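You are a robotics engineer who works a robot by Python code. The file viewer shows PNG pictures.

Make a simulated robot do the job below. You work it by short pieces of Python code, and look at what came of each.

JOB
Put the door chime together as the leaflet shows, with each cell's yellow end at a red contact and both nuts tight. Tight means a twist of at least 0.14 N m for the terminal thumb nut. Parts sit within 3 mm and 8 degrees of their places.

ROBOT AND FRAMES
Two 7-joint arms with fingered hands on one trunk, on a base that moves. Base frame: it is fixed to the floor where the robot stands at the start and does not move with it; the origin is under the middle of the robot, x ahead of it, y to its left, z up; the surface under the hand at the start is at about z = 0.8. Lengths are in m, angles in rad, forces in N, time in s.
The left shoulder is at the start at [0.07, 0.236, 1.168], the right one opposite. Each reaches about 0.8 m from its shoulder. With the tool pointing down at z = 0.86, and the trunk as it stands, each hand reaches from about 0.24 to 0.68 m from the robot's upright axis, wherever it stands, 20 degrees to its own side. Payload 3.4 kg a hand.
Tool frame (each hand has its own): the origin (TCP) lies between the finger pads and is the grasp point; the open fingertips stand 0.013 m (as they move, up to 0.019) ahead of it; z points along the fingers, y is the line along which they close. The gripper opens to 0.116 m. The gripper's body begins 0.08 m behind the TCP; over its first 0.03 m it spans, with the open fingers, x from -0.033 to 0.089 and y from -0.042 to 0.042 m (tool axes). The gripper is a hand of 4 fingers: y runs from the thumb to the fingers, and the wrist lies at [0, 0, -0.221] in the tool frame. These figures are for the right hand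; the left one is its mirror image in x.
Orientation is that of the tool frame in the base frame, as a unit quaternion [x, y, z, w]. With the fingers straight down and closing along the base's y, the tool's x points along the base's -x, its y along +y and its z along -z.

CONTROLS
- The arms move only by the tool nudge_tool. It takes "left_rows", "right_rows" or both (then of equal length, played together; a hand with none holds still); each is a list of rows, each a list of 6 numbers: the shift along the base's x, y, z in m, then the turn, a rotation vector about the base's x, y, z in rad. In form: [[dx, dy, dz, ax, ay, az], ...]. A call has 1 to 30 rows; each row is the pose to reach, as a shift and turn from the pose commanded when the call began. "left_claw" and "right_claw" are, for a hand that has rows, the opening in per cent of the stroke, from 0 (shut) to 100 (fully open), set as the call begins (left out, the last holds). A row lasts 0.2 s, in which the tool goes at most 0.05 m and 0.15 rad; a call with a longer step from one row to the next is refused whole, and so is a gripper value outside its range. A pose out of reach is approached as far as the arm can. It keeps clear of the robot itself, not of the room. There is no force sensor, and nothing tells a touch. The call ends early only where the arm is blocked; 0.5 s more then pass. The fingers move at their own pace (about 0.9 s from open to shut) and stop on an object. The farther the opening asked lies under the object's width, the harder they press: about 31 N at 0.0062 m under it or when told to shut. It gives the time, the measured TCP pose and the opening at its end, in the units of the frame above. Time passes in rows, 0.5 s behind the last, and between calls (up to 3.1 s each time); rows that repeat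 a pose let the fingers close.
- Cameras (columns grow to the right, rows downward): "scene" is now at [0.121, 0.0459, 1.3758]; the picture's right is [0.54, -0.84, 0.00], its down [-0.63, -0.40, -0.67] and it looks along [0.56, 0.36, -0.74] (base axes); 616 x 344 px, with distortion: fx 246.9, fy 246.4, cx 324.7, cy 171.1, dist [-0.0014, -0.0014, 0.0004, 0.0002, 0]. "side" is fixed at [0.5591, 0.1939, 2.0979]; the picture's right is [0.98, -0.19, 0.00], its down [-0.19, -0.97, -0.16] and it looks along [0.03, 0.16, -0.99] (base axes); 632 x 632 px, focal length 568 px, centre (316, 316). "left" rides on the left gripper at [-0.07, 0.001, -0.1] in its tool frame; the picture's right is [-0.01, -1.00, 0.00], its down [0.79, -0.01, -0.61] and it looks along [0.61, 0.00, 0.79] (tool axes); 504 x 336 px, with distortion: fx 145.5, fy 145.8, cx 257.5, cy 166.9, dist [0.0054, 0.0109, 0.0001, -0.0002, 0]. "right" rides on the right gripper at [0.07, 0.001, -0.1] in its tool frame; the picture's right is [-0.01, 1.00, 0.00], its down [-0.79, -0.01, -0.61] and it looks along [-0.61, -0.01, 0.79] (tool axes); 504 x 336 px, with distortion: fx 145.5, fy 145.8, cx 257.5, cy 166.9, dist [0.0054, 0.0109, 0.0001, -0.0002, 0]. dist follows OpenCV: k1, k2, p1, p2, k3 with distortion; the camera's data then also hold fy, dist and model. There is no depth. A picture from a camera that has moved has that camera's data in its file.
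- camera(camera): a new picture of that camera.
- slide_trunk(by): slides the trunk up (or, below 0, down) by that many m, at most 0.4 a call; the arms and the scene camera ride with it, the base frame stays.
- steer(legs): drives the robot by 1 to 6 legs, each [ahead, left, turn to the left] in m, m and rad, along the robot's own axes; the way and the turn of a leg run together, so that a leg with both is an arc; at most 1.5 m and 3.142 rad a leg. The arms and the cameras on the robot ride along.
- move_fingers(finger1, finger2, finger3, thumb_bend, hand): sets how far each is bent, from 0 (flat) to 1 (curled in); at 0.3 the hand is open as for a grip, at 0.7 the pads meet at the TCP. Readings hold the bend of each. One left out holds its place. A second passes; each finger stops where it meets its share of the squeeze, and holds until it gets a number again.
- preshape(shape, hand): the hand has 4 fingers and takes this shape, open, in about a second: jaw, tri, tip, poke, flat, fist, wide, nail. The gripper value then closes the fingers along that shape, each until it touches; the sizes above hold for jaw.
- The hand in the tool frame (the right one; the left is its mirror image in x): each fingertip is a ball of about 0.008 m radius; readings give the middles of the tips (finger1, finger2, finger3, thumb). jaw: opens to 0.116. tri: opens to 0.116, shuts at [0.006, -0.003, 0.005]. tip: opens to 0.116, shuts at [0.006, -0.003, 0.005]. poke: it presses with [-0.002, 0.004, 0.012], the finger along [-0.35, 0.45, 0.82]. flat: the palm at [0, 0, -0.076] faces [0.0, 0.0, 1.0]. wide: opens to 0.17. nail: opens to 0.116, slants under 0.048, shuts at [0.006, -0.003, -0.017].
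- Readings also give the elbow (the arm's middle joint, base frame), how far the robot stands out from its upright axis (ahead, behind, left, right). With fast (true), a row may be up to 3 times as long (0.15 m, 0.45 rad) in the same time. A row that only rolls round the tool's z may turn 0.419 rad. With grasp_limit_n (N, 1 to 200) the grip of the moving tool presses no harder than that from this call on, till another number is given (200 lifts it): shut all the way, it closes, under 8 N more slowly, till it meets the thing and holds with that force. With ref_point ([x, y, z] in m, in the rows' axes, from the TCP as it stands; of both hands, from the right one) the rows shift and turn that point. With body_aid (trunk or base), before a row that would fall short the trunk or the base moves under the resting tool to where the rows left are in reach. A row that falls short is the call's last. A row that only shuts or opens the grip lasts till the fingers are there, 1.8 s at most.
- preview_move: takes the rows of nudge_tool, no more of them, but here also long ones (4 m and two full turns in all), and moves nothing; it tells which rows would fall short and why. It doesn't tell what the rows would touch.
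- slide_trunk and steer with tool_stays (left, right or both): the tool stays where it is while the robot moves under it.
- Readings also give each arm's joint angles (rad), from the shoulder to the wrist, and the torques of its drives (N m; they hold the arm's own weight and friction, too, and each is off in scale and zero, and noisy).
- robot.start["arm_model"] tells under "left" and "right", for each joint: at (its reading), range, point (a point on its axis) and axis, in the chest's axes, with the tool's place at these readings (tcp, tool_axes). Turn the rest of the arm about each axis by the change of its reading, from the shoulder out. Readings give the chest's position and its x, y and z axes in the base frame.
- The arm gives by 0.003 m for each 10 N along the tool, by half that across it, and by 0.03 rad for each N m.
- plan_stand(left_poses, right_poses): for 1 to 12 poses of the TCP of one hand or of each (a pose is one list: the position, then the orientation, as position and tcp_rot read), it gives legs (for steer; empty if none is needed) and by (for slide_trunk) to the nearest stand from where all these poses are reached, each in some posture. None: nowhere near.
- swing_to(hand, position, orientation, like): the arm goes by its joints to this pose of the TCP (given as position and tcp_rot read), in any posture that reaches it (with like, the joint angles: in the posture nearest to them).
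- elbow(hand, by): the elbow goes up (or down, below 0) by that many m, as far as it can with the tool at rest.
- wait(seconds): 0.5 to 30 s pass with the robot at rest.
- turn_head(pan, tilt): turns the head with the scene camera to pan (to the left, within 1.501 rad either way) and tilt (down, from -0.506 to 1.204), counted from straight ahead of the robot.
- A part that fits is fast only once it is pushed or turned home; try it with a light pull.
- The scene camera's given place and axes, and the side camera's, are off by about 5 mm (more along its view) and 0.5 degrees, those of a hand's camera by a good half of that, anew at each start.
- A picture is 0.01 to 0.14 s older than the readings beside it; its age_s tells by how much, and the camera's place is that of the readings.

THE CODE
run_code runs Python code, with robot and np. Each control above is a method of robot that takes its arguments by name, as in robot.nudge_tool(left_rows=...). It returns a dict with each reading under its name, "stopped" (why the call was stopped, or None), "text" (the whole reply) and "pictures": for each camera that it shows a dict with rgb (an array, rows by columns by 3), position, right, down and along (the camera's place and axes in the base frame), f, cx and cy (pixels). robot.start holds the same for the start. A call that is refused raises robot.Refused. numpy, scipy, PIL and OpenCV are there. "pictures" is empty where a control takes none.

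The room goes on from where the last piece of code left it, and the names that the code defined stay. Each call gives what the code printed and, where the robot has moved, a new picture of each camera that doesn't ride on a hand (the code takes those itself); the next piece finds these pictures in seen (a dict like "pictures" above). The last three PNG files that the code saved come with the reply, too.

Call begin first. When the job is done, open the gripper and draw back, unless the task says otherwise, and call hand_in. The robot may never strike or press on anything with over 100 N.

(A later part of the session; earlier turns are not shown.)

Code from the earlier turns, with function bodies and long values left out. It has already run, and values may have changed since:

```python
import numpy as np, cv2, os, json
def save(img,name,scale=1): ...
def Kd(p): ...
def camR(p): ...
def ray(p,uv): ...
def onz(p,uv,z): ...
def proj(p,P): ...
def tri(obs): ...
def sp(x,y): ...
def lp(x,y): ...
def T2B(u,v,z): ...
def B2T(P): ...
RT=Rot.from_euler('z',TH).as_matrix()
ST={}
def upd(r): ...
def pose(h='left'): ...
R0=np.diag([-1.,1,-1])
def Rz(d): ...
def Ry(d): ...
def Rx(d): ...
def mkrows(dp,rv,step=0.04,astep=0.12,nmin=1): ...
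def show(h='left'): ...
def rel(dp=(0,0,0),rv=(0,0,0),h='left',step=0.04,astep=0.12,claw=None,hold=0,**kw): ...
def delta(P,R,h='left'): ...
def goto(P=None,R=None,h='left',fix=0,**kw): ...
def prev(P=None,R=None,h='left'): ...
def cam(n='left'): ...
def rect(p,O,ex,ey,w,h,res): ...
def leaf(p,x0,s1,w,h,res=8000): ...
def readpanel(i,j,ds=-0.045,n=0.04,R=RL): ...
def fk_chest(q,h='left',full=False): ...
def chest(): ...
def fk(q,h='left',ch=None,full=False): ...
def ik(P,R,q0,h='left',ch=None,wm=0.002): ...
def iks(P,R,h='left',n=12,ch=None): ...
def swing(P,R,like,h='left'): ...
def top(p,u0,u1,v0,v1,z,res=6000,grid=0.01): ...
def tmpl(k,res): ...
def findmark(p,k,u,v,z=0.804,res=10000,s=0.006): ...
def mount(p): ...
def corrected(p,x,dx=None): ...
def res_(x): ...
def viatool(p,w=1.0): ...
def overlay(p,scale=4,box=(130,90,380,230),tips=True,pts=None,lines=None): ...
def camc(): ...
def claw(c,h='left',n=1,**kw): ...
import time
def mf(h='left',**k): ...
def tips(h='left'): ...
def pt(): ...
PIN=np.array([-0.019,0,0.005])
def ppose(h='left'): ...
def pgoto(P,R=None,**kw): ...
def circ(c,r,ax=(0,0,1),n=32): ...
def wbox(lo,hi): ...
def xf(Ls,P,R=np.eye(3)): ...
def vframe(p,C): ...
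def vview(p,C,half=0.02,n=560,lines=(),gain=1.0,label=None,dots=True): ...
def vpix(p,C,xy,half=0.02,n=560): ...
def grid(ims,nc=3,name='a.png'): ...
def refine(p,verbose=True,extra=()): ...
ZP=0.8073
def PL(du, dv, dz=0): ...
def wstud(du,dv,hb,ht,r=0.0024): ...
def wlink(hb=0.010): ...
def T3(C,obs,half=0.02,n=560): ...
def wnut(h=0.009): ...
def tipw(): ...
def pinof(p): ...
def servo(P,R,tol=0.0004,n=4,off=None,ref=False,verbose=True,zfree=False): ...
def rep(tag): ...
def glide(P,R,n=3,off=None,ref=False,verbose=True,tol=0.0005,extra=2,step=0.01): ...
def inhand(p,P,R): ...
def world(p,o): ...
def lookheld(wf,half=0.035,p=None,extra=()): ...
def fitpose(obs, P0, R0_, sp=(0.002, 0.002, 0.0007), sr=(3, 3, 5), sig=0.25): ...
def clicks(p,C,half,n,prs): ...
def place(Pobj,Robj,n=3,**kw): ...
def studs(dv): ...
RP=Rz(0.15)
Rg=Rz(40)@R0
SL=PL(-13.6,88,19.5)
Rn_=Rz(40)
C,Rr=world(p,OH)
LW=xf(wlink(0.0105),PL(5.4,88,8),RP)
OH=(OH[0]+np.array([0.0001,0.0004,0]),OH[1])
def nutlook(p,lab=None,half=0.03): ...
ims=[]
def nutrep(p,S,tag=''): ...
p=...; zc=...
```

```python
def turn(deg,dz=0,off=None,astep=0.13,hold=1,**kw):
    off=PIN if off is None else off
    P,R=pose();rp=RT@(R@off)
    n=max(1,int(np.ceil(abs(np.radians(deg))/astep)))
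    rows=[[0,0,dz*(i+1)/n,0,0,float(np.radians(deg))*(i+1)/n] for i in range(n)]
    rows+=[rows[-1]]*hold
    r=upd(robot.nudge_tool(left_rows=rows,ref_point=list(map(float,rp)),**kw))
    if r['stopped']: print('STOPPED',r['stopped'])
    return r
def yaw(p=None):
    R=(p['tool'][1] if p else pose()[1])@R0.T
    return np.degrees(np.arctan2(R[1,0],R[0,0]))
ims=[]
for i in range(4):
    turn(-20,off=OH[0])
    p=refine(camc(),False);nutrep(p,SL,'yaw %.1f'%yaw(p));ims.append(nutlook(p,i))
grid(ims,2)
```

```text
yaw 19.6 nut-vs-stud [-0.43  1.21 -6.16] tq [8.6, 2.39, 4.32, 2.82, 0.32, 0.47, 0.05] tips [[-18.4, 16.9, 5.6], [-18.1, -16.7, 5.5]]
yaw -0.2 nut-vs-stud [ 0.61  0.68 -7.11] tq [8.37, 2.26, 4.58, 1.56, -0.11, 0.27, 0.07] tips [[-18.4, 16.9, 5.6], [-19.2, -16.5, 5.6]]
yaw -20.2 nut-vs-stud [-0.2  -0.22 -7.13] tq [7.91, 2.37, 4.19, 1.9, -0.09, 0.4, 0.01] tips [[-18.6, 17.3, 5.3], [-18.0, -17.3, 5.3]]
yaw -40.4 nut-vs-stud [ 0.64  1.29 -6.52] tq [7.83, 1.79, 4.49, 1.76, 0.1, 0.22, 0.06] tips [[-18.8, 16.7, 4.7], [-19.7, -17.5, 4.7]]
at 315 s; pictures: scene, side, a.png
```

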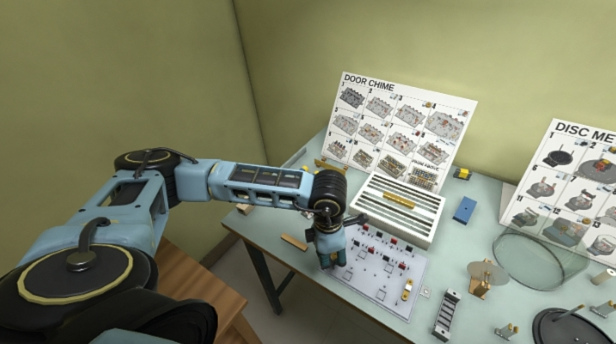

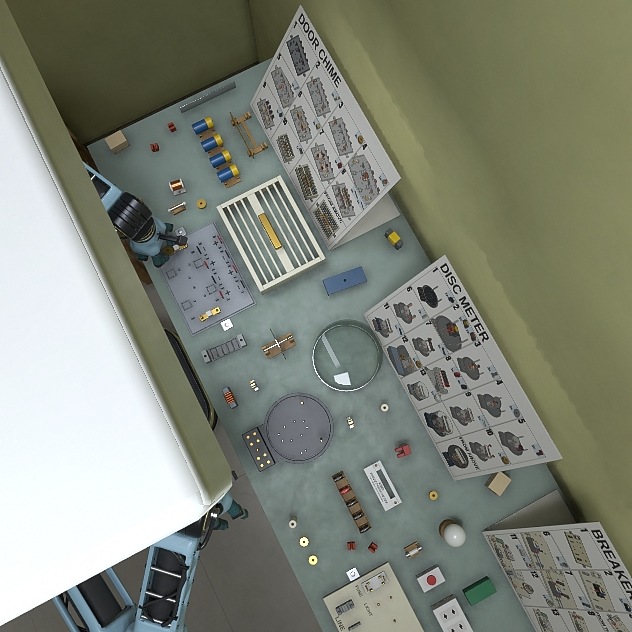

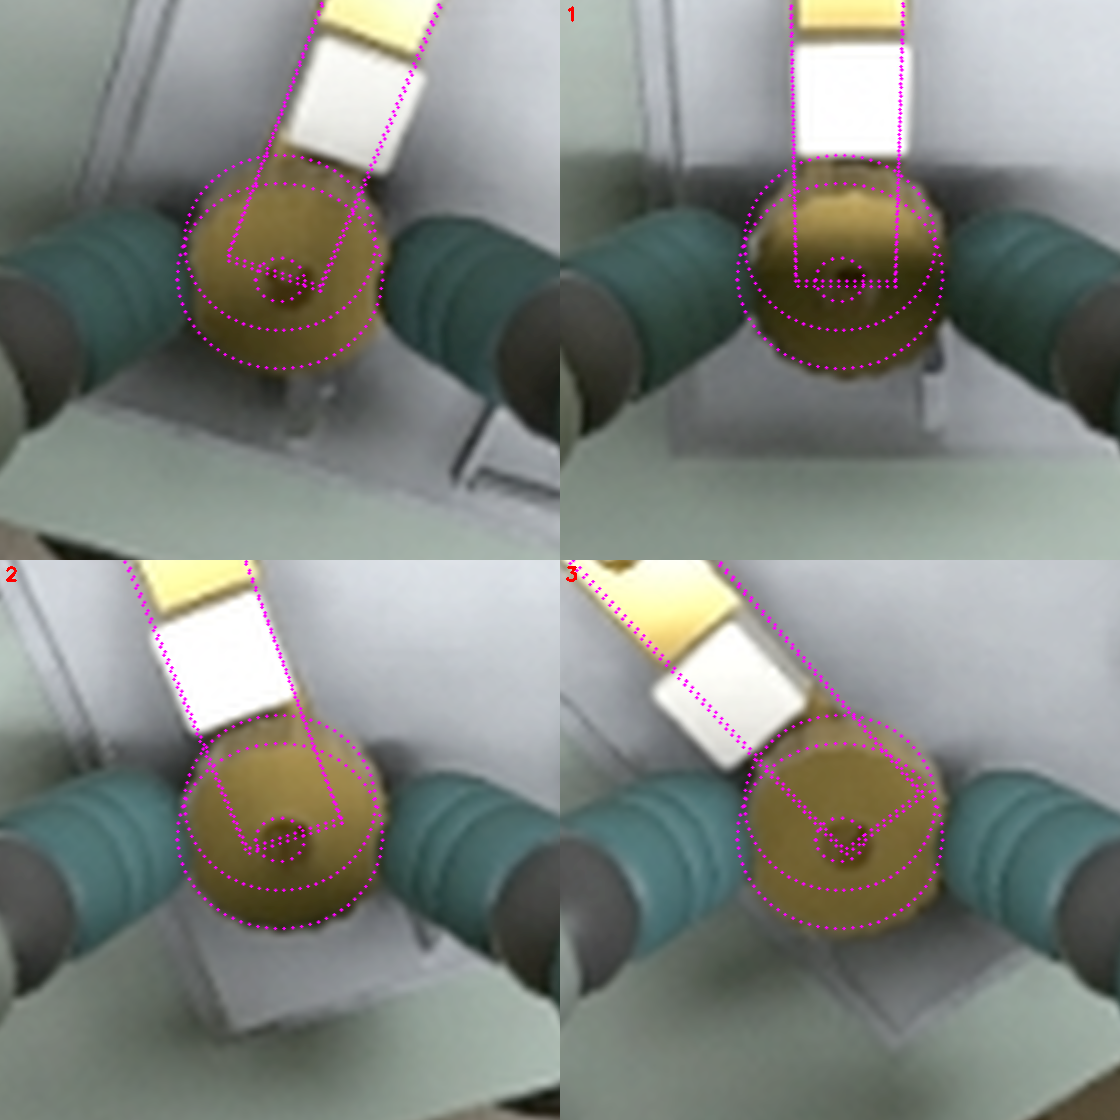

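```python
mf(finger1=0.585,thumb_bend=0.585);pt()
rel([0,0,0.025],step=0.01)
def nutviews(S,hs,sgn=1):
    out=[]
    for P,R in [(S+[0.02,-0.05*sgn,0.03],Rz(-90*sgn)@Ry(10)@R0)]:
        pgoto(P,R,hold=2);p=refine(camc(),False);out.append(p)
    return out
mf(finger1=0.5,thumb_bend=0.5)
pv=nutviews(SL,None)[0]
def nutheight(p,S,hs,name='a.png'):
    B=S.copy();B[2]=ZP
    L=xf(wlink(0.0105),B+RP@np.array([0.019,0,0.008]),RP)[6:8]
    grid([vview(p,B+[0.008,0,0.018],0.025,560,gain=1.3,lines=(xf(wnut(),B+[0,0,h/1000])+L) if h else [],label=h) for h in hs],2,name)
nutheight(pv,SL,[0,22,23.5,25])
```

```text
0.0347 [0.59, 1.0, 0.84, 0.58] [[-19.5, 24.2, 3.9], [18.9, -19.0, -43.8], [19.0, 10.2, -15.7], [-18.8, -25.2, 5.1]]
at 321 s; pictures: scene, side, a.png
```

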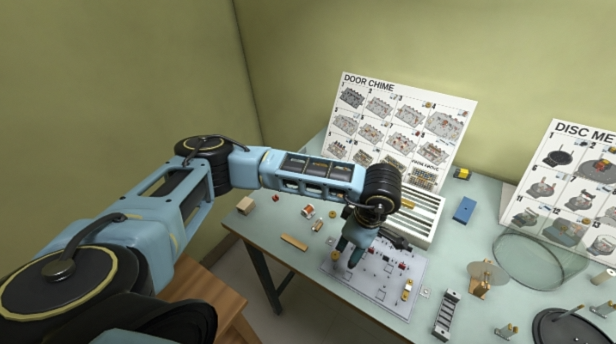

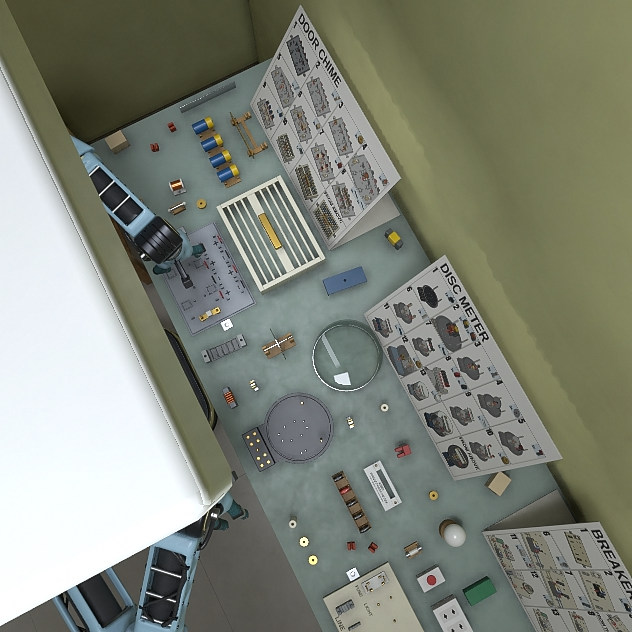

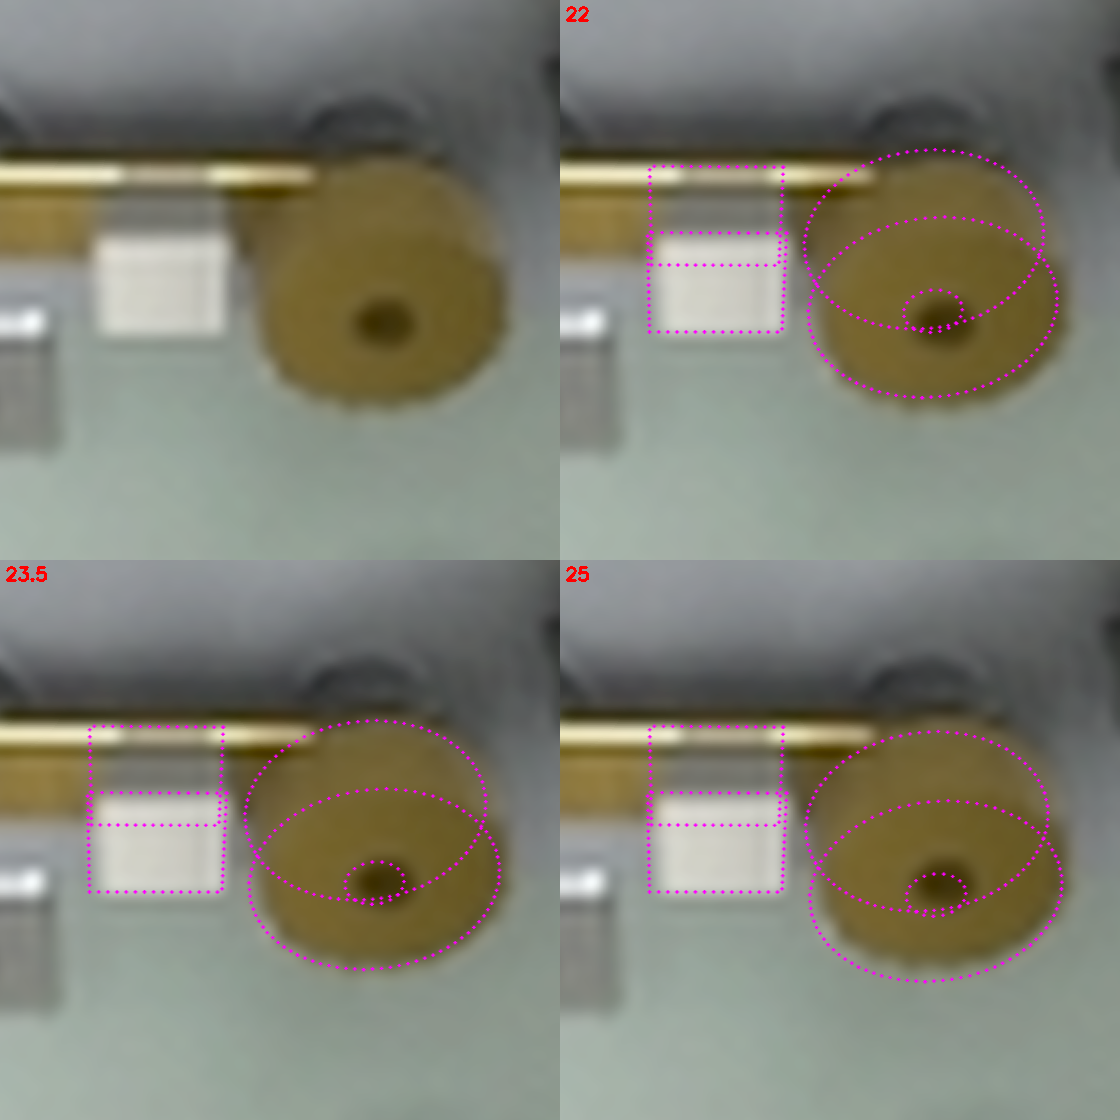

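```python
def at(S,h): return np.array([S[0],S[1],ZP+h/1000])
def stroke(S,htop,y0=38,y1=-38,depth=2.5,close=0.645,pitch=1.0,pics=None,first=False):
    if not first: turn(y0-yaw(),hold=0)
    p=glide(at(S,htop-depth),Rz(y0)@R0,n=1,ref=True,extra=1,verbose=False,tol=0.0007)
    mf(finger1=close,thumb_bend=close);upd(robot.wait(seconds=0.5))
    t0=tips()[[0,3]]*1000;q0=ST['left_joint torques'][6]
    if pics is not None: pics.append(vview(camc(),at(S,htop),0.025,400,gain=1.4))
    turn(y1-y0,dz=-pitch/1000*(y0-y1)/360)
    p=refine(camc(),False);t1=tips()[[0,3]]*1000
    if pics is not None: pics.append(vview(p,at(S,htop),0.025,400,gain=1.4))
    print('w %.4f tips0'%ST['left_width'],t0.round(1).tolist(),'tips1',t1.round(1).tolist(),'tq7',q0,ST['left_joint torques'][6],'yaw %.1f'%yaw(p),'pin',((pinof(p)-at(S,0))*1000).round(1))
    mf(finger1=0.59,thumb_bend=0.59)
def enter(S,htop,y0=38):
    pgoto(at(S,htop+22),Rz(y0)@R0);mf(finger1=0.59,thumb_bend=0.59)
    glide(at(S,htop),Rz(y0)@R0,n=3,ref=True,extra=0,verbose=False)
def measure_nut(S,hs,sgn=1):
    rel([0,0,0.025],step=0.01);mf(finger1=0.5,thumb_bend=0.5)
    pv=nutviews(S,None,sgn)[0];nutheight(pv,S,hs);return pv
enter(SL,23.2)
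pics=[]
for i in range(5): stroke(SL,23.2-0.2*i,pics=pics,first=i==0)
grid(pics,4,'b.png')
pv=measure_nut(SL,[0,20.5,21.5,22.5])
```

```text
w 0.0197 tips0 [[-18.6, 18.0, 4.8], [-19.0, -17.6, 4.0]] tips1 [[-18.6, 18.0, 4.8], [-19.0, -17.6, 4.0]] tq7 0.02 -0.01 yaw -37.8 pin [ 0.4 -0.7 20.6]
w 0.0193 tips0 [[-18.4, 18.1, 4.7], [-17.9, -17.9, 4.2]] tips1 [[-18.4, 18.1, 4.7], [-19.6, -16.5, 4.2]] tq7 0.03 0.04 yaw -38.2 pin [ 1.  -0.3 19.7]
w 0.0203 tips0 [[-19.2, 17.8, 4.8], [-17.9, -16.7, 3.3]] tips1 [[-19.2, 17.8, 4.8], [-19.9, -17.5, 4.3]] tq7 0.03 0.05 yaw -38.0 pin [-0.2 -0.6 19.7]
w 0.0194 tips0 [[-18.9, 17.8, 4.3], [-20.1, -16.9, 5.2]] tips1 [[-19.0, 17.9, 5.4], [-20.1, -16.9, 5.2]] tq7 0.04 0.01 yaw -38.1 pin [ 0.5 -0.2 20.4]
w 0.0199 tips0 [[-19.2, 17.1, 4.7], [-17.2, -16.6, 5.1]] tips1 [[-19.2, 17.1, 4.7], [-18.7, -18.4, 4.4]] tq7 0.05 -0.01 yaw -38.2 pin [ 0.3  1.  19.8]
at 376 s; pictures: scene, side, b.png, a.png
```

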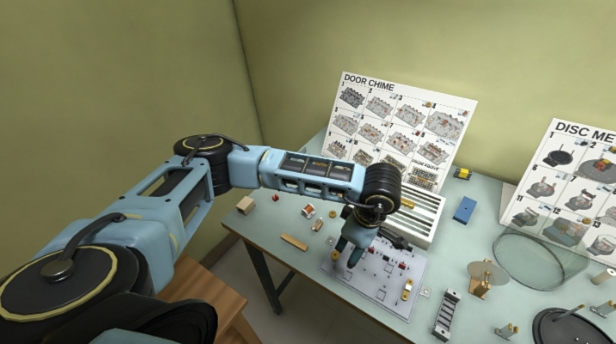

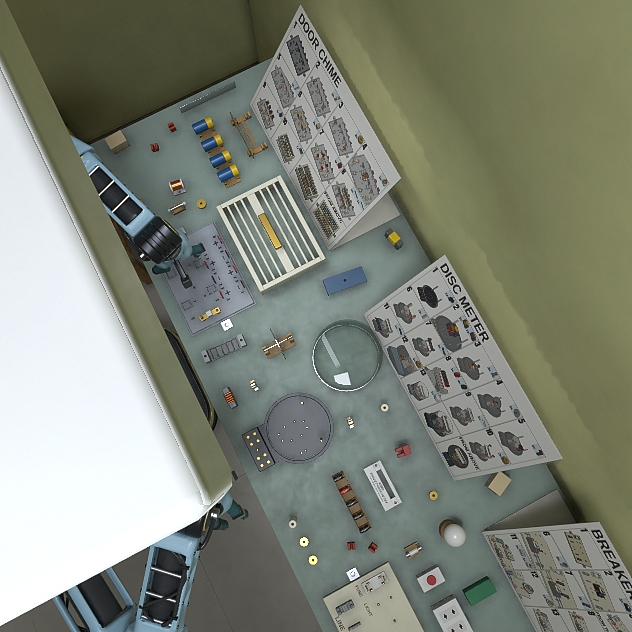

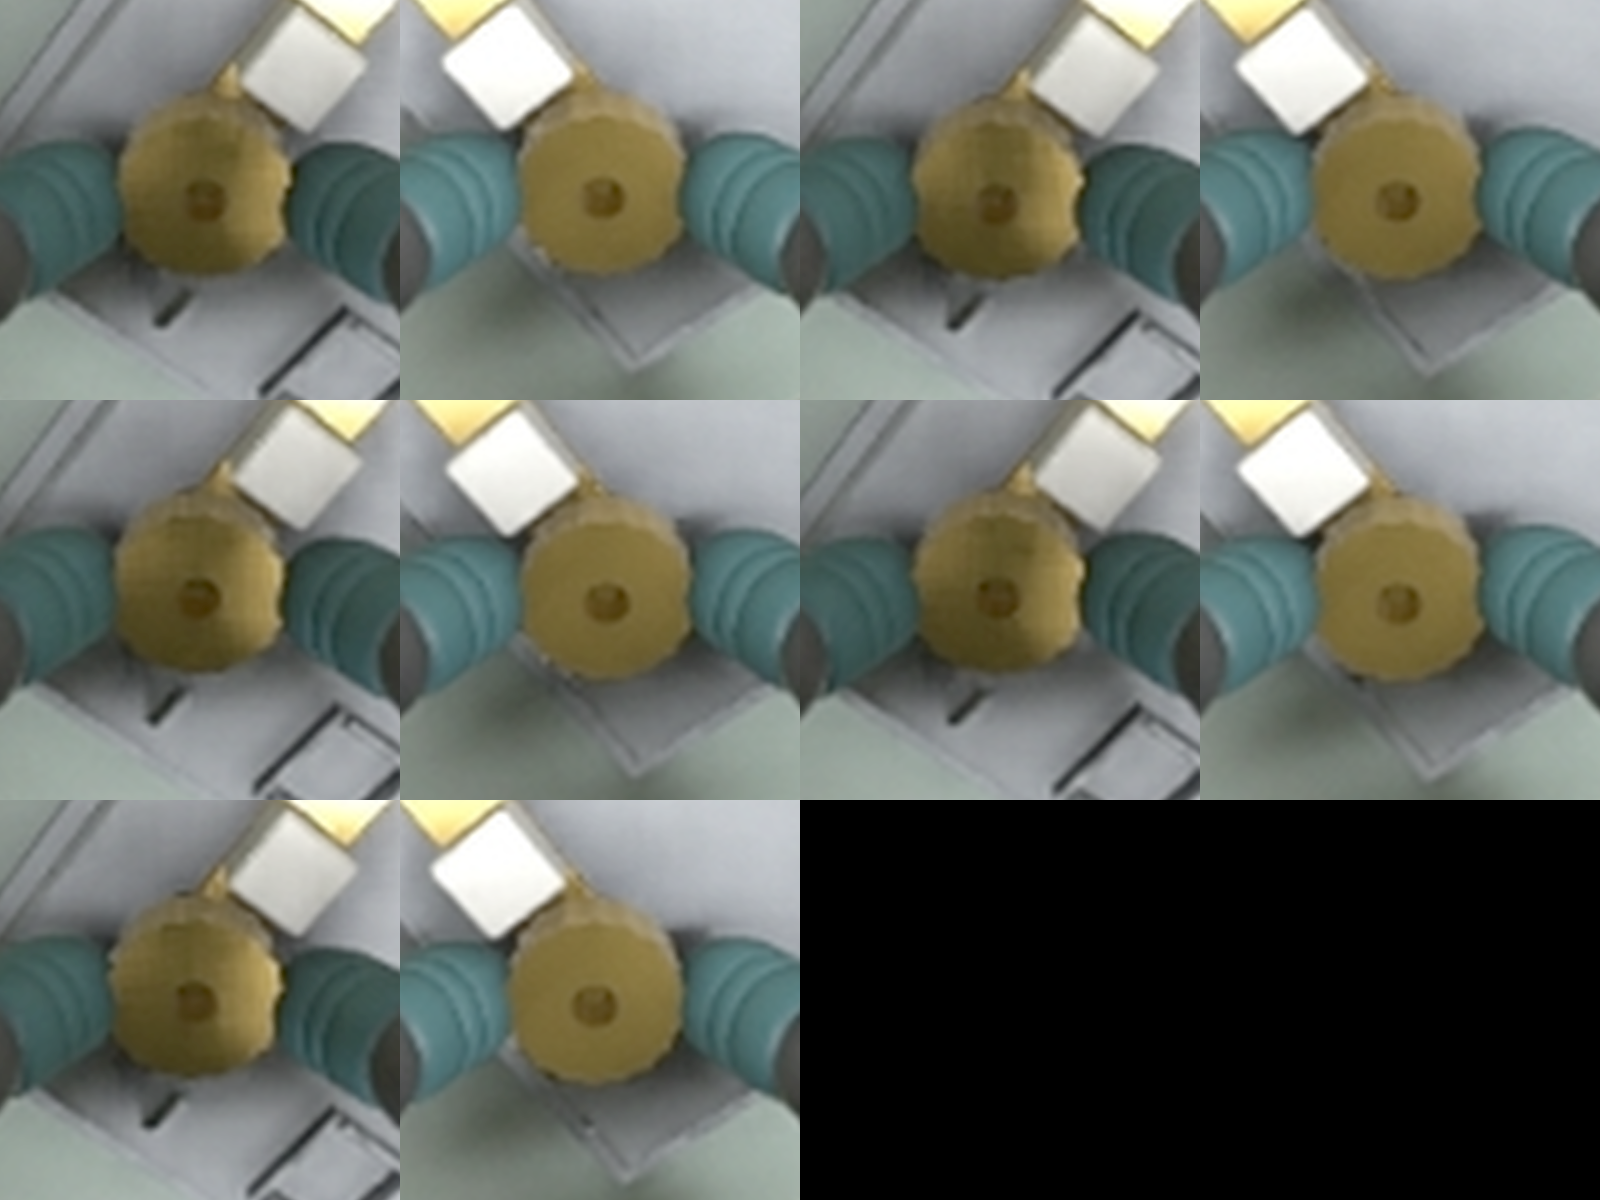

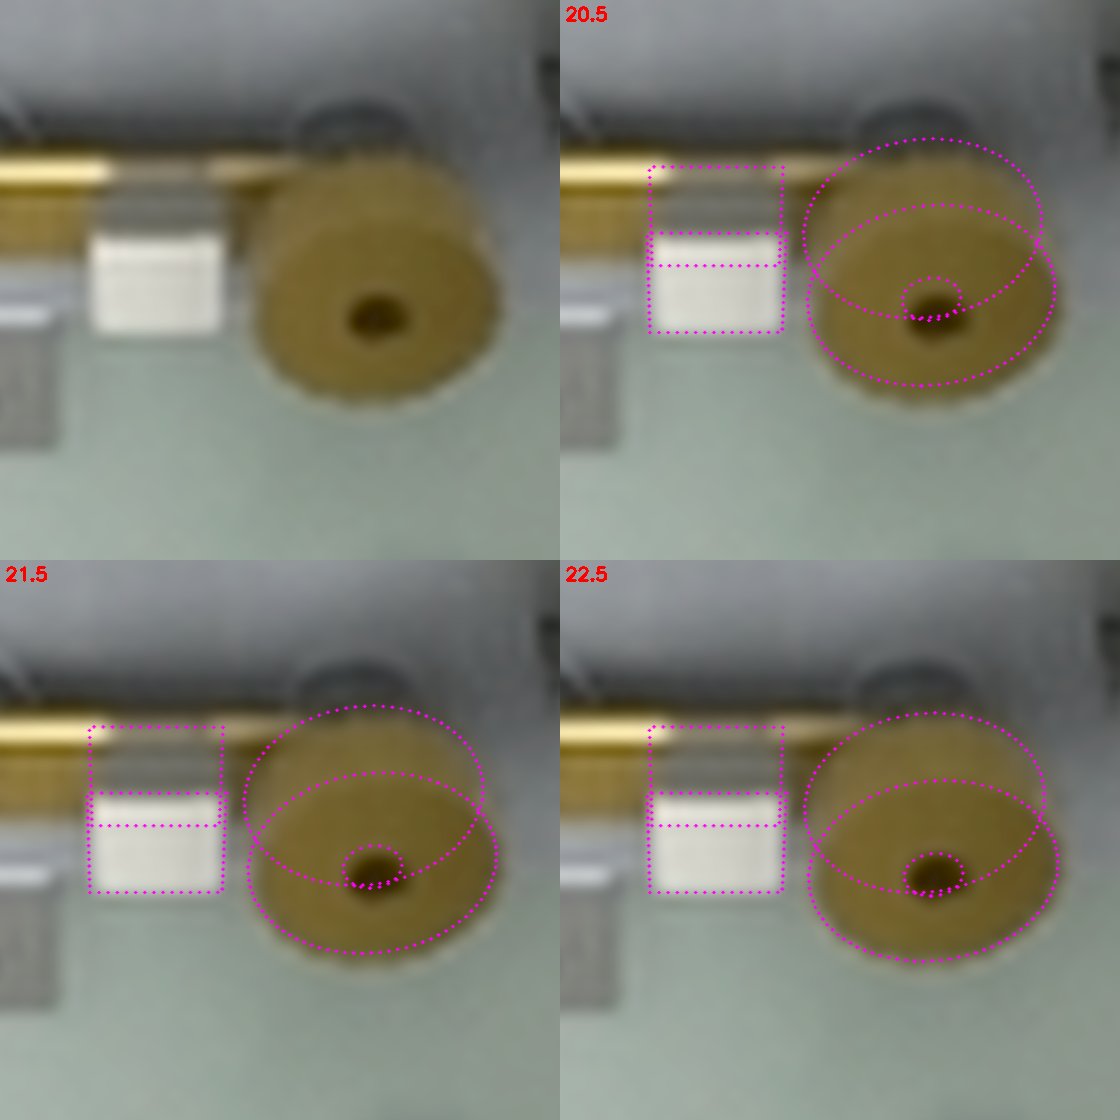

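```python
def rundown(S,h,n,y0=38,y1=-38,depth=2.3,pics=None):
    enter(S,h,y0)
    for i in range(n):
        stroke(S,h,y0,y1,depth=depth,pitch=0.8,pics=pics if i>=n-2 else None,first=i==0)
        h-=0.8*(y0-y1)/360
        if abs(LASTQ[0]-0.03)>0.11: print('torque');break
    return h
LASTQ=[0]
_mf=mf
def stroke(S,htop,y0=38,y1=-38,depth=2.5,close=0.645,pitch=1.0,pics=None,first=False):
    if not first: turn(y0-yaw(),hold=0)
    p=glide(at(S,htop-depth),Rz(y0)@R0,n=1,ref=True,extra=1,verbose=False,tol=0.0007)
    mf(finger1=close,thumb_bend=close);upd(robot.wait(seconds=0.5))
    t0=tips()[[0,3]]*1000;q0=ST['left_joint torques'][6]
    if pics is not None: pics.append(vview(camc(),at(S,htop),0.025,400,gain=1.4))
    turn(y1-y0,dz=-pitch/1000*(y0-y1)/360)
    p=refine(camc(),False);t1=tips()[[0,3]]*1000
    qs=[ST['left_joint torques'][6]]
    for k in range(3): qs.append(upd(robot.wait(seconds=0.5))['left_joint torques'][6])
    LASTQ[0]=np.mean(qs)
    if pics is not None: pics.append(vview(p,at(S,htop),0.025,400,gain=1.4))
    print('h %.1f w %.4f'%(htop,ST['left_width']),'tips1',t1.round(1).tolist(),'tq7',q0,qs,'yaw %.1f'%yaw(p),'pin',((pinof(p)-at(S,0))*1000).round(1))
    mf(finger1=0.59,thumb_bend=0.59)
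pics=[]
h=rundown(SL,22.5,10,pics=pics)
grid(pics,4,'b.png')
pv=measure_nut(SL,[0,20,21,22])
```

```text
h 22.5 w 0.0199 tips1 [[-19.1, 17.5, 5.1], [-18.8, -15.3, 5.6]] tq7 0.06 [0.02, 0.03, 0.03, 0.03] yaw -38.0 pin [-0.3 -0.3 19.1]
h 22.3 w 0.0195 tips1 [[-19.9, 17.4, 5.1], [-19.4, -17.4, 5.4]] tq7 0.04 [0.0, 0.01, -0.01, 0.03] yaw -38.2 pin [ 1.8  0.9 20.5]
h 22.2 w 0.0193 tips1 [[-18.8, 17.0, 4.9], [-18.7, -17.1, 4.9]] tq7 0.07 [0.01, 0.06, 0.03, 0.05] yaw -37.8 pin [ 0.4  0.3 19.5]
h 22.0 w 0.0197 tips1 [[-18.8, 16.6, 5.0], [-18.8, -17.0, 4.7]] tq7 0.04 [0.01, 0.07, 0.01, 0.02] yaw -38.1 pin [ 1.3 -0.2 19.8]
h 21.8 w 0.0196 tips1 [[-19.4, 17.1, 5.1], [-19.2, -16.4, 3.6]] tq7 0.04 [-0.02, 0.06, 0.04, 0.02] yaw -37.8 pin [ 0.8 -0.1 18.9]
h 21.7 w 0.0191 tips1 [[-18.9, 17.4, 5.6], [-19.7, -16.2, 5.8]] tq7 0.01 [0.01, 0.03, 0.04, 0.03] yaw -38.0 pin [ 0.7 -0.8 19.9]
h 21.5 w 0.0198 tips1 [[-19.0, 18.3, 5.1], [-20.3, -16.9, 4.6]] tq7 0.02 [0.04, 0.05, 0.02, 0.0] yaw -37.9 pin [ 0.6 -0.1 19.2]
h 21.3 w 0.0199 tips1 [[-18.9, 17.4, 5.5], [-19.3, -17.2, 4.7]] tq7 0.05 [-0.03, 0.0, 0.0, 0.03] yaw -37.9 pin [-0.7 -0.6 18.8]
h 21.1 w 0.0196 tips1 [[-18.8, 17.5, 5.1], [-19.6, -17.3, 4.7]] tq7 0.02 [0.04, 0.06, 0.02, 0.02] yaw -38.0 pin [ 0.2 -0.5 18.6]
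h 21.0 w 0.0195 tips1 [[-18.1, 17.4, 5.4], [-18.5, -16.4, 4.5]] tq7 0.0 [-0.02, 0.07, 0.03, 0.06] yaw -38.2 pin [ 0.7  0.6 19.3]
at 493 s; pictures: scene, side, b.png, a.png
```

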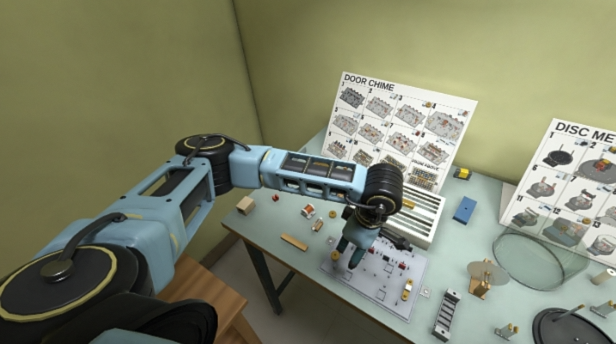

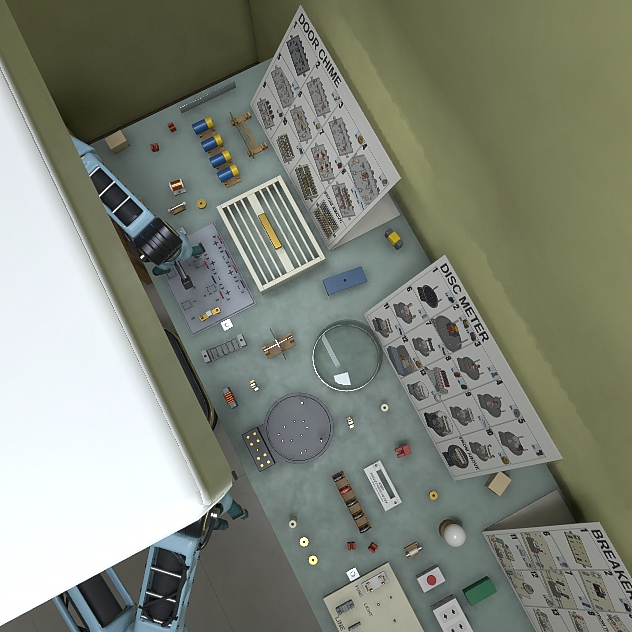

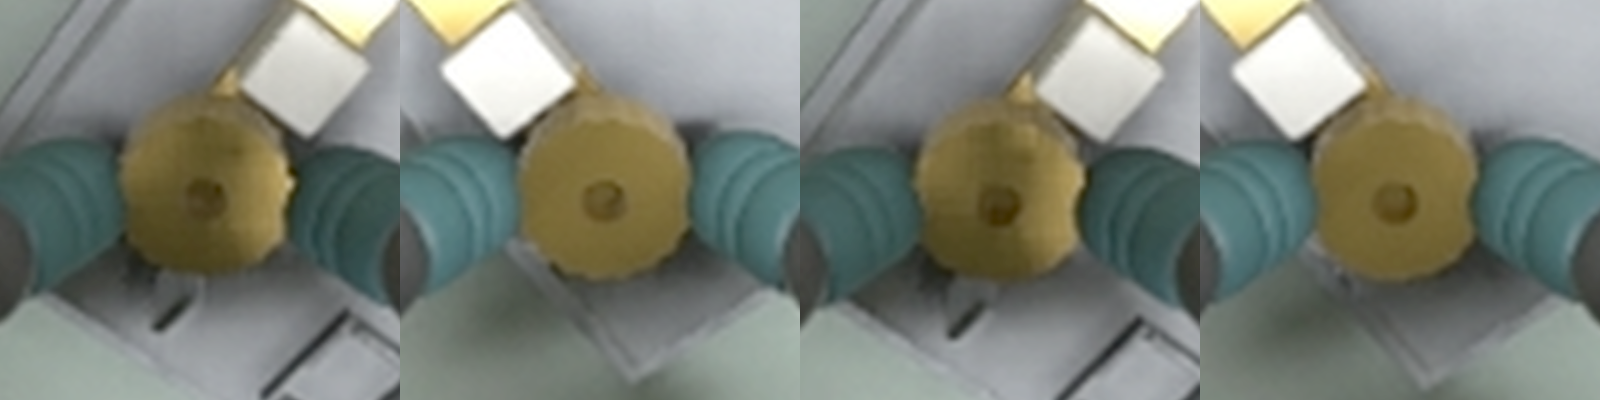

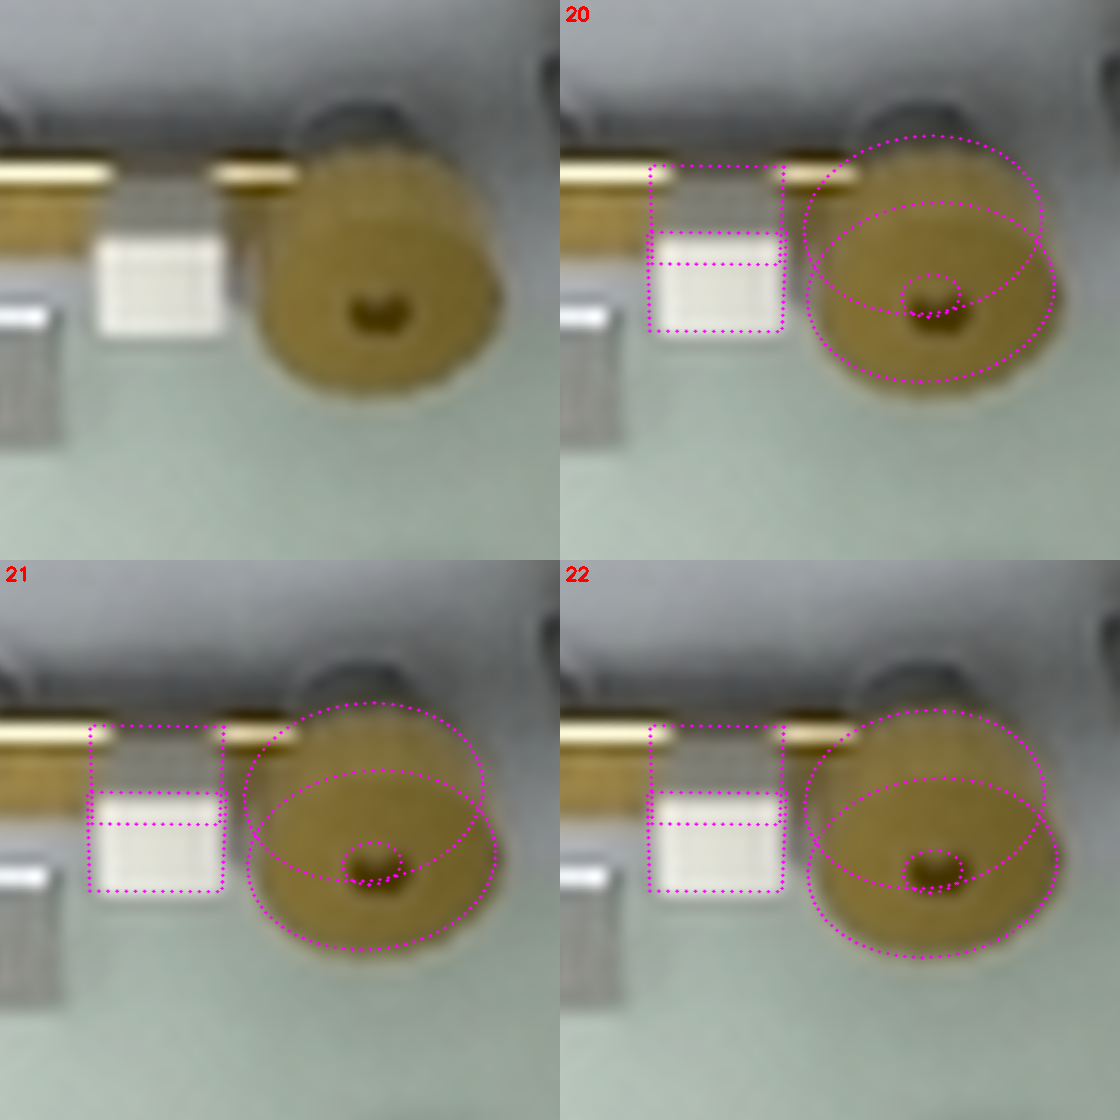

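```python
pics=[]
t_=time.time()
h=rundown(SL,21.2,12,y0=36,y1=-34,pics=pics)
grid(pics,4,'b.png') if pics else None
pv=measure_nut(SL,[0,19,20,21]);print(time.time()-t_)
```

```text
h 21.2 w 0.0194 tips1 [[-18.9, 17.1, 4.8], [-19.3, -17.2, 5.5]] tq7 0.05 [0.02, 0.04, 0.07, 0.08] yaw -34.0 pin [-0.3 -0.2 18.7]
h 21.0 w 0.0198 tips1 [[-19.8, 18.2, 5.3], [-18.6, -16.8, 4.3]] tq7 0.04 [0.02, 0.06, 0.03, 0.03] yaw -34.0 pin [ 0.9 -0.4 18.6]
h 20.9 w 0.0191 tips1 [[-18.7, 18.0, 5.6], [-18.7, -16.6, 3.8]] tq7 0.05 [0.01, 0.11, 0.04, 0.04] yaw -34.1 pin [ 0.4 -0.2 18.4]
h 20.7 w 0.0195 tips1 [[-18.6, 18.3, 4.8], [-18.0, -17.5, 3.2]] tq7 0.05 [-0.05, 0.06, 0.0, 0.02] yaw -34.3 pin [-0.1 -0.7 17.5]
h 20.6 w 0.0200 tips1 [[-18.5, 17.9, 4.6], [-19.0, -17.5, 3.9]] tq7 0.04 [0.05, 0.02, 0.03, 0.01] yaw -33.7 pin [-0.8  0.2 17.3]
h 20.4 w 0.0187 tips1 [[-19.0, 17.3, 5.4], [-17.9, -16.0, 4.6]] tq7 0.11 [-0.01, 0.1, 0.07, 0.05] yaw -34.0 pin [ 0.7 -0.5 18.1]
h 20.3 w 0.0192 tips1 [[-18.6, 18.3, 4.3], [-18.9, -17.2, 5.0]] tq7 0.04 [-0.01, 0.06, 0.01, -0.04] yaw -34.0 pin [-0.6  0.3 17.4]
h 20.1 w 0.0192 tips1 [[-19.1, 18.2, 4.7], [-19.2, -16.9, 3.6]] tq7 0.06 [0.08, 0.06, 0.03, 0.05] yaw -34.0 pin [-0.6  0.3 17.3]
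h 20.0 w 0.0194 tips1 [[-19.4, 16.6, 5.2], [-17.8, -17.2, 4.0]] tq7 0.03 [-0.04, 0.02, 0.01, 0.01] yaw -33.6 pin [-0.5 -0.3 18.6]
h 19.8 w 0.0193 tips1 [[-19.0, 18.1, 4.8], [-18.4, -16.2, 4.1]] tq7 0.0 [-0.05, 0.01, 0.01, 0.01] yaw -33.8 pin [-0.2 -0.9 17.6]
h 19.6 w 0.0193 tips1 [[-18.6, 17.4, 5.2], [-17.8, -17.1, 4.7]] tq7 0.0 [-0.02, 0.04, 0.02, 0.04] yaw -33.9 pin [ 1.  -0.4 16.6]
h 19.5 w 0.0197 tips1 [[-19.1, 17.0, 5.2], [-19.0, -16.9, 3.8]] tq7 0.07 [0.02, 0.05, 0.05, 0.07] yaw -34.0 pin [ 0.6 -0.2 17.5]
175.08002638816833
at 624 s; pictures: scene, side, b.png, a.png
```

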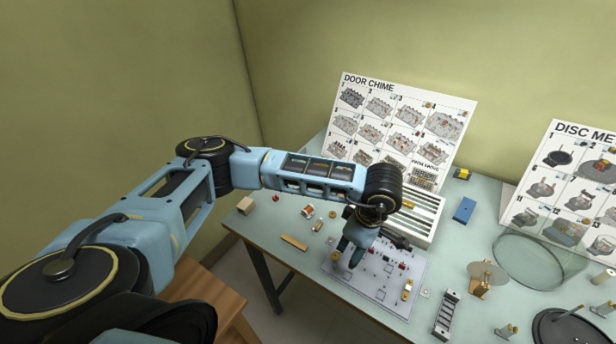

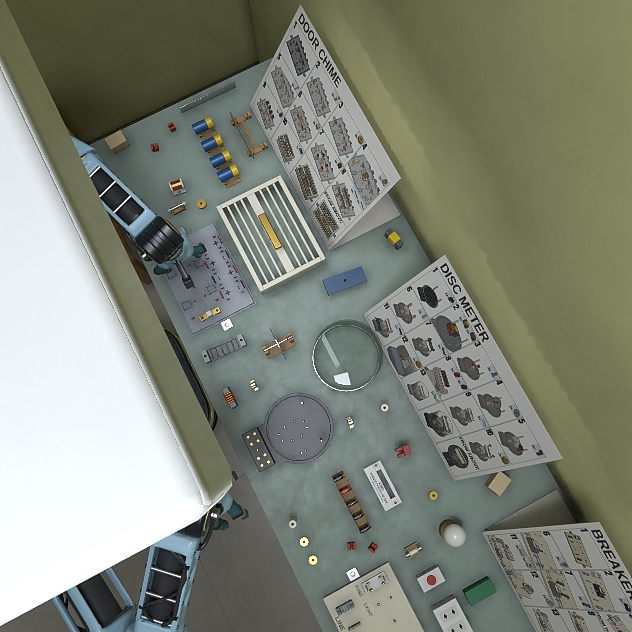

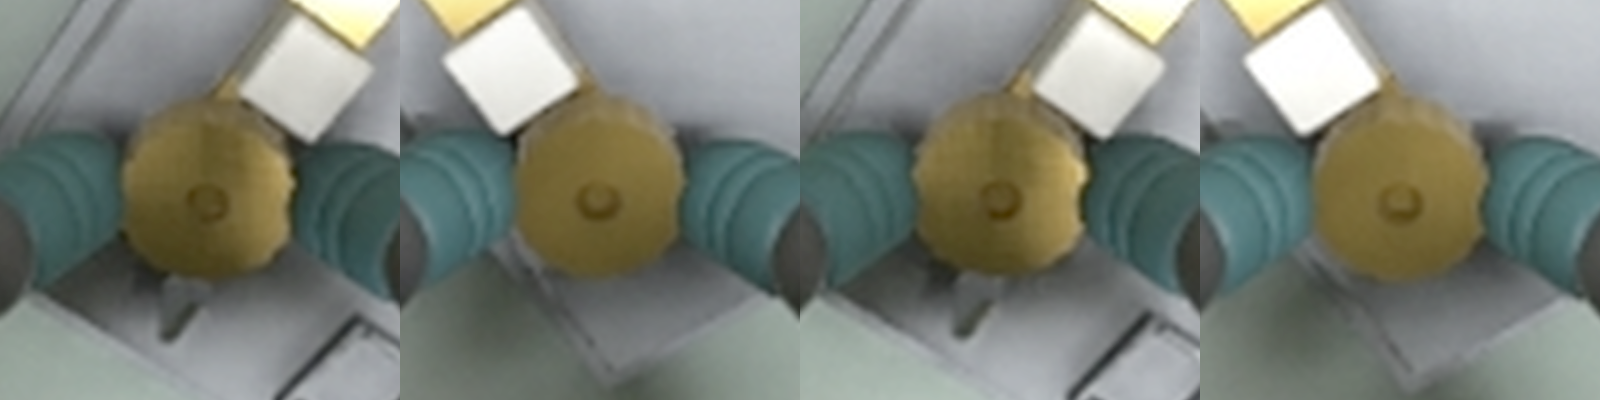

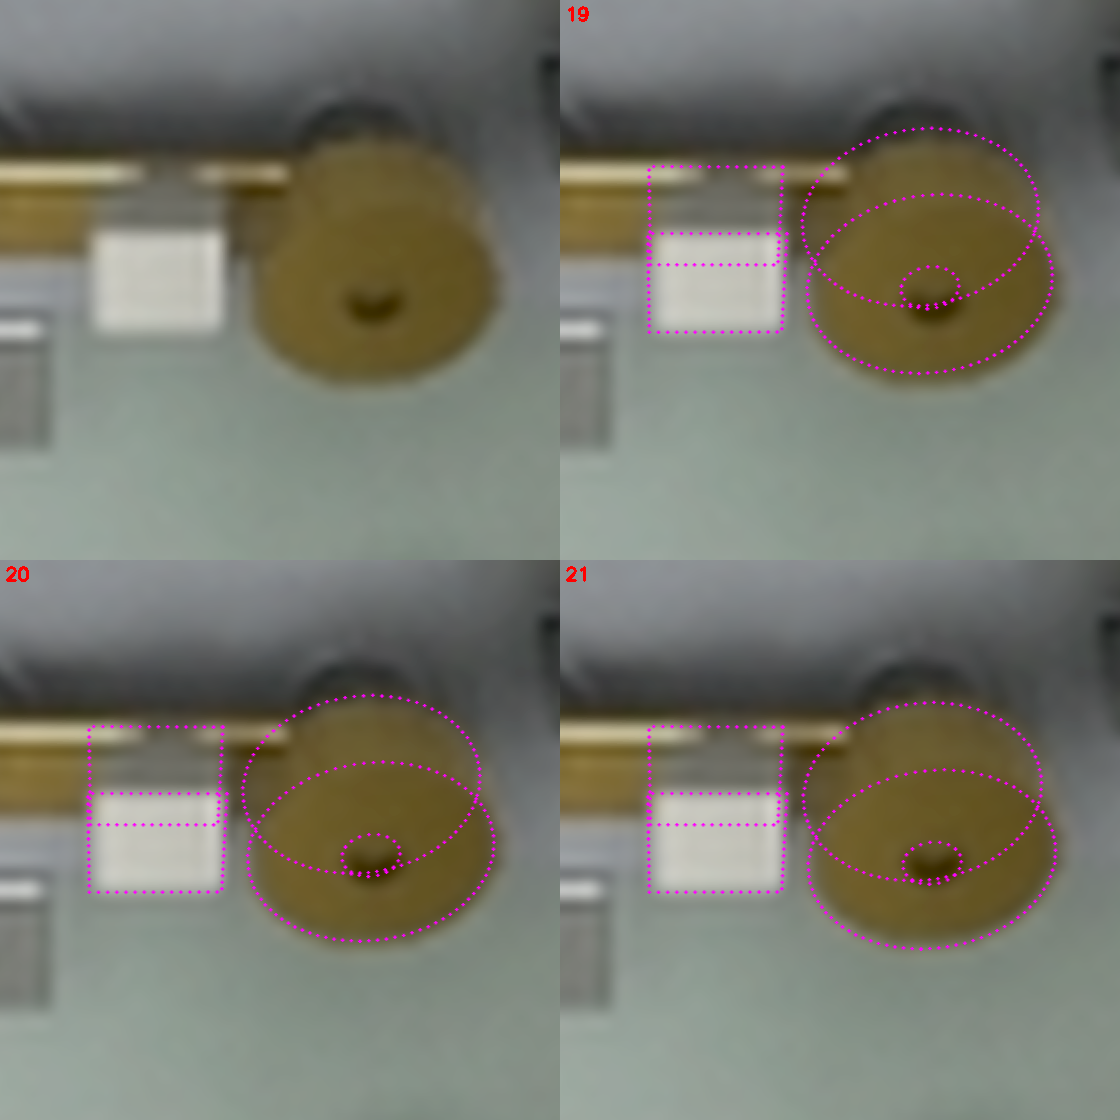

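```python
def polar(p,C,r0=0.008,r1=0.014,nr=60,na=720):
    th=np.arange(na)*2*np.pi/na;r=np.linspace(r0,r1,nr)
    P=np.array(C)+np.stack([np.outer(r,np.cos(th)),np.outer(r,np.sin(th)),np.zeros((nr,na))],-1)
    uv=proj(p,P.reshape(-1,3)).reshape(nr,na,2).astype(np.float32)
    return cv2.remap(np.ascontiguousarray(p['rgb']),uv[...,0],uv[...,1],cv2.INTER_CUBIC)
enter(SL,20.4,20)
p=glide(at(SL,18),Rz(20)@R0,n=1,ref=True,extra=1)
mf(finger1=0.645,thumb_bend=0.645);upd(robot.wait(seconds=0.5))
PS=[refine(camc(),False)]
for i in range(8):
    turn(-5);PS.append(refine(camc(),False));print('%.1f'%yaw(PS[-1]),ST['left_joint torques'][6],(tips()[[0,3]]*1000).round(1).tolist())
save(np.vstack([polar(q,at(SL,20.4))[:,220:500] for q in PS]),'a.png',3)
```

```text
glide: meas-target [ 0.99 -0.71 -1.  ] est [ 0.4  -0.29 -0.4 ] rot [-0.11 -0.    0.05] n 2
15.3 -0.02 [[-19.1, 18.3, 4.2], [-18.4, -16.5, 5.3]]
10.4 -0.02 [[-19.1, 18.3, 4.2], [-18.4, -16.5, 5.3]]
5.3 0.11 [[-19.1, 18.3, 4.2], [-19.5, -17.1, 4.9]]
0.3 -0.02 [[-19.1, 18.3, 4.2], [-19.5, -17.1, 4.9]]
-4.7 0.01 [[-19.1, 18.3, 4.2], [-19.5, -17.1, 4.9]]
-9.7 0.05 [[-19.1, 18.3, 4.2], [-19.3, -15.8, 3.7]]
-14.8 0.04 [[-19.1, 18.3, 4.2], [-19.3, -15.8, 3.7]]
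-19.8 -0.01 [[-19.1, 18.3, 4.2], [-19.3, -15.8, 3.7]]
at 641 s; pictures: scene, side, a.png
```

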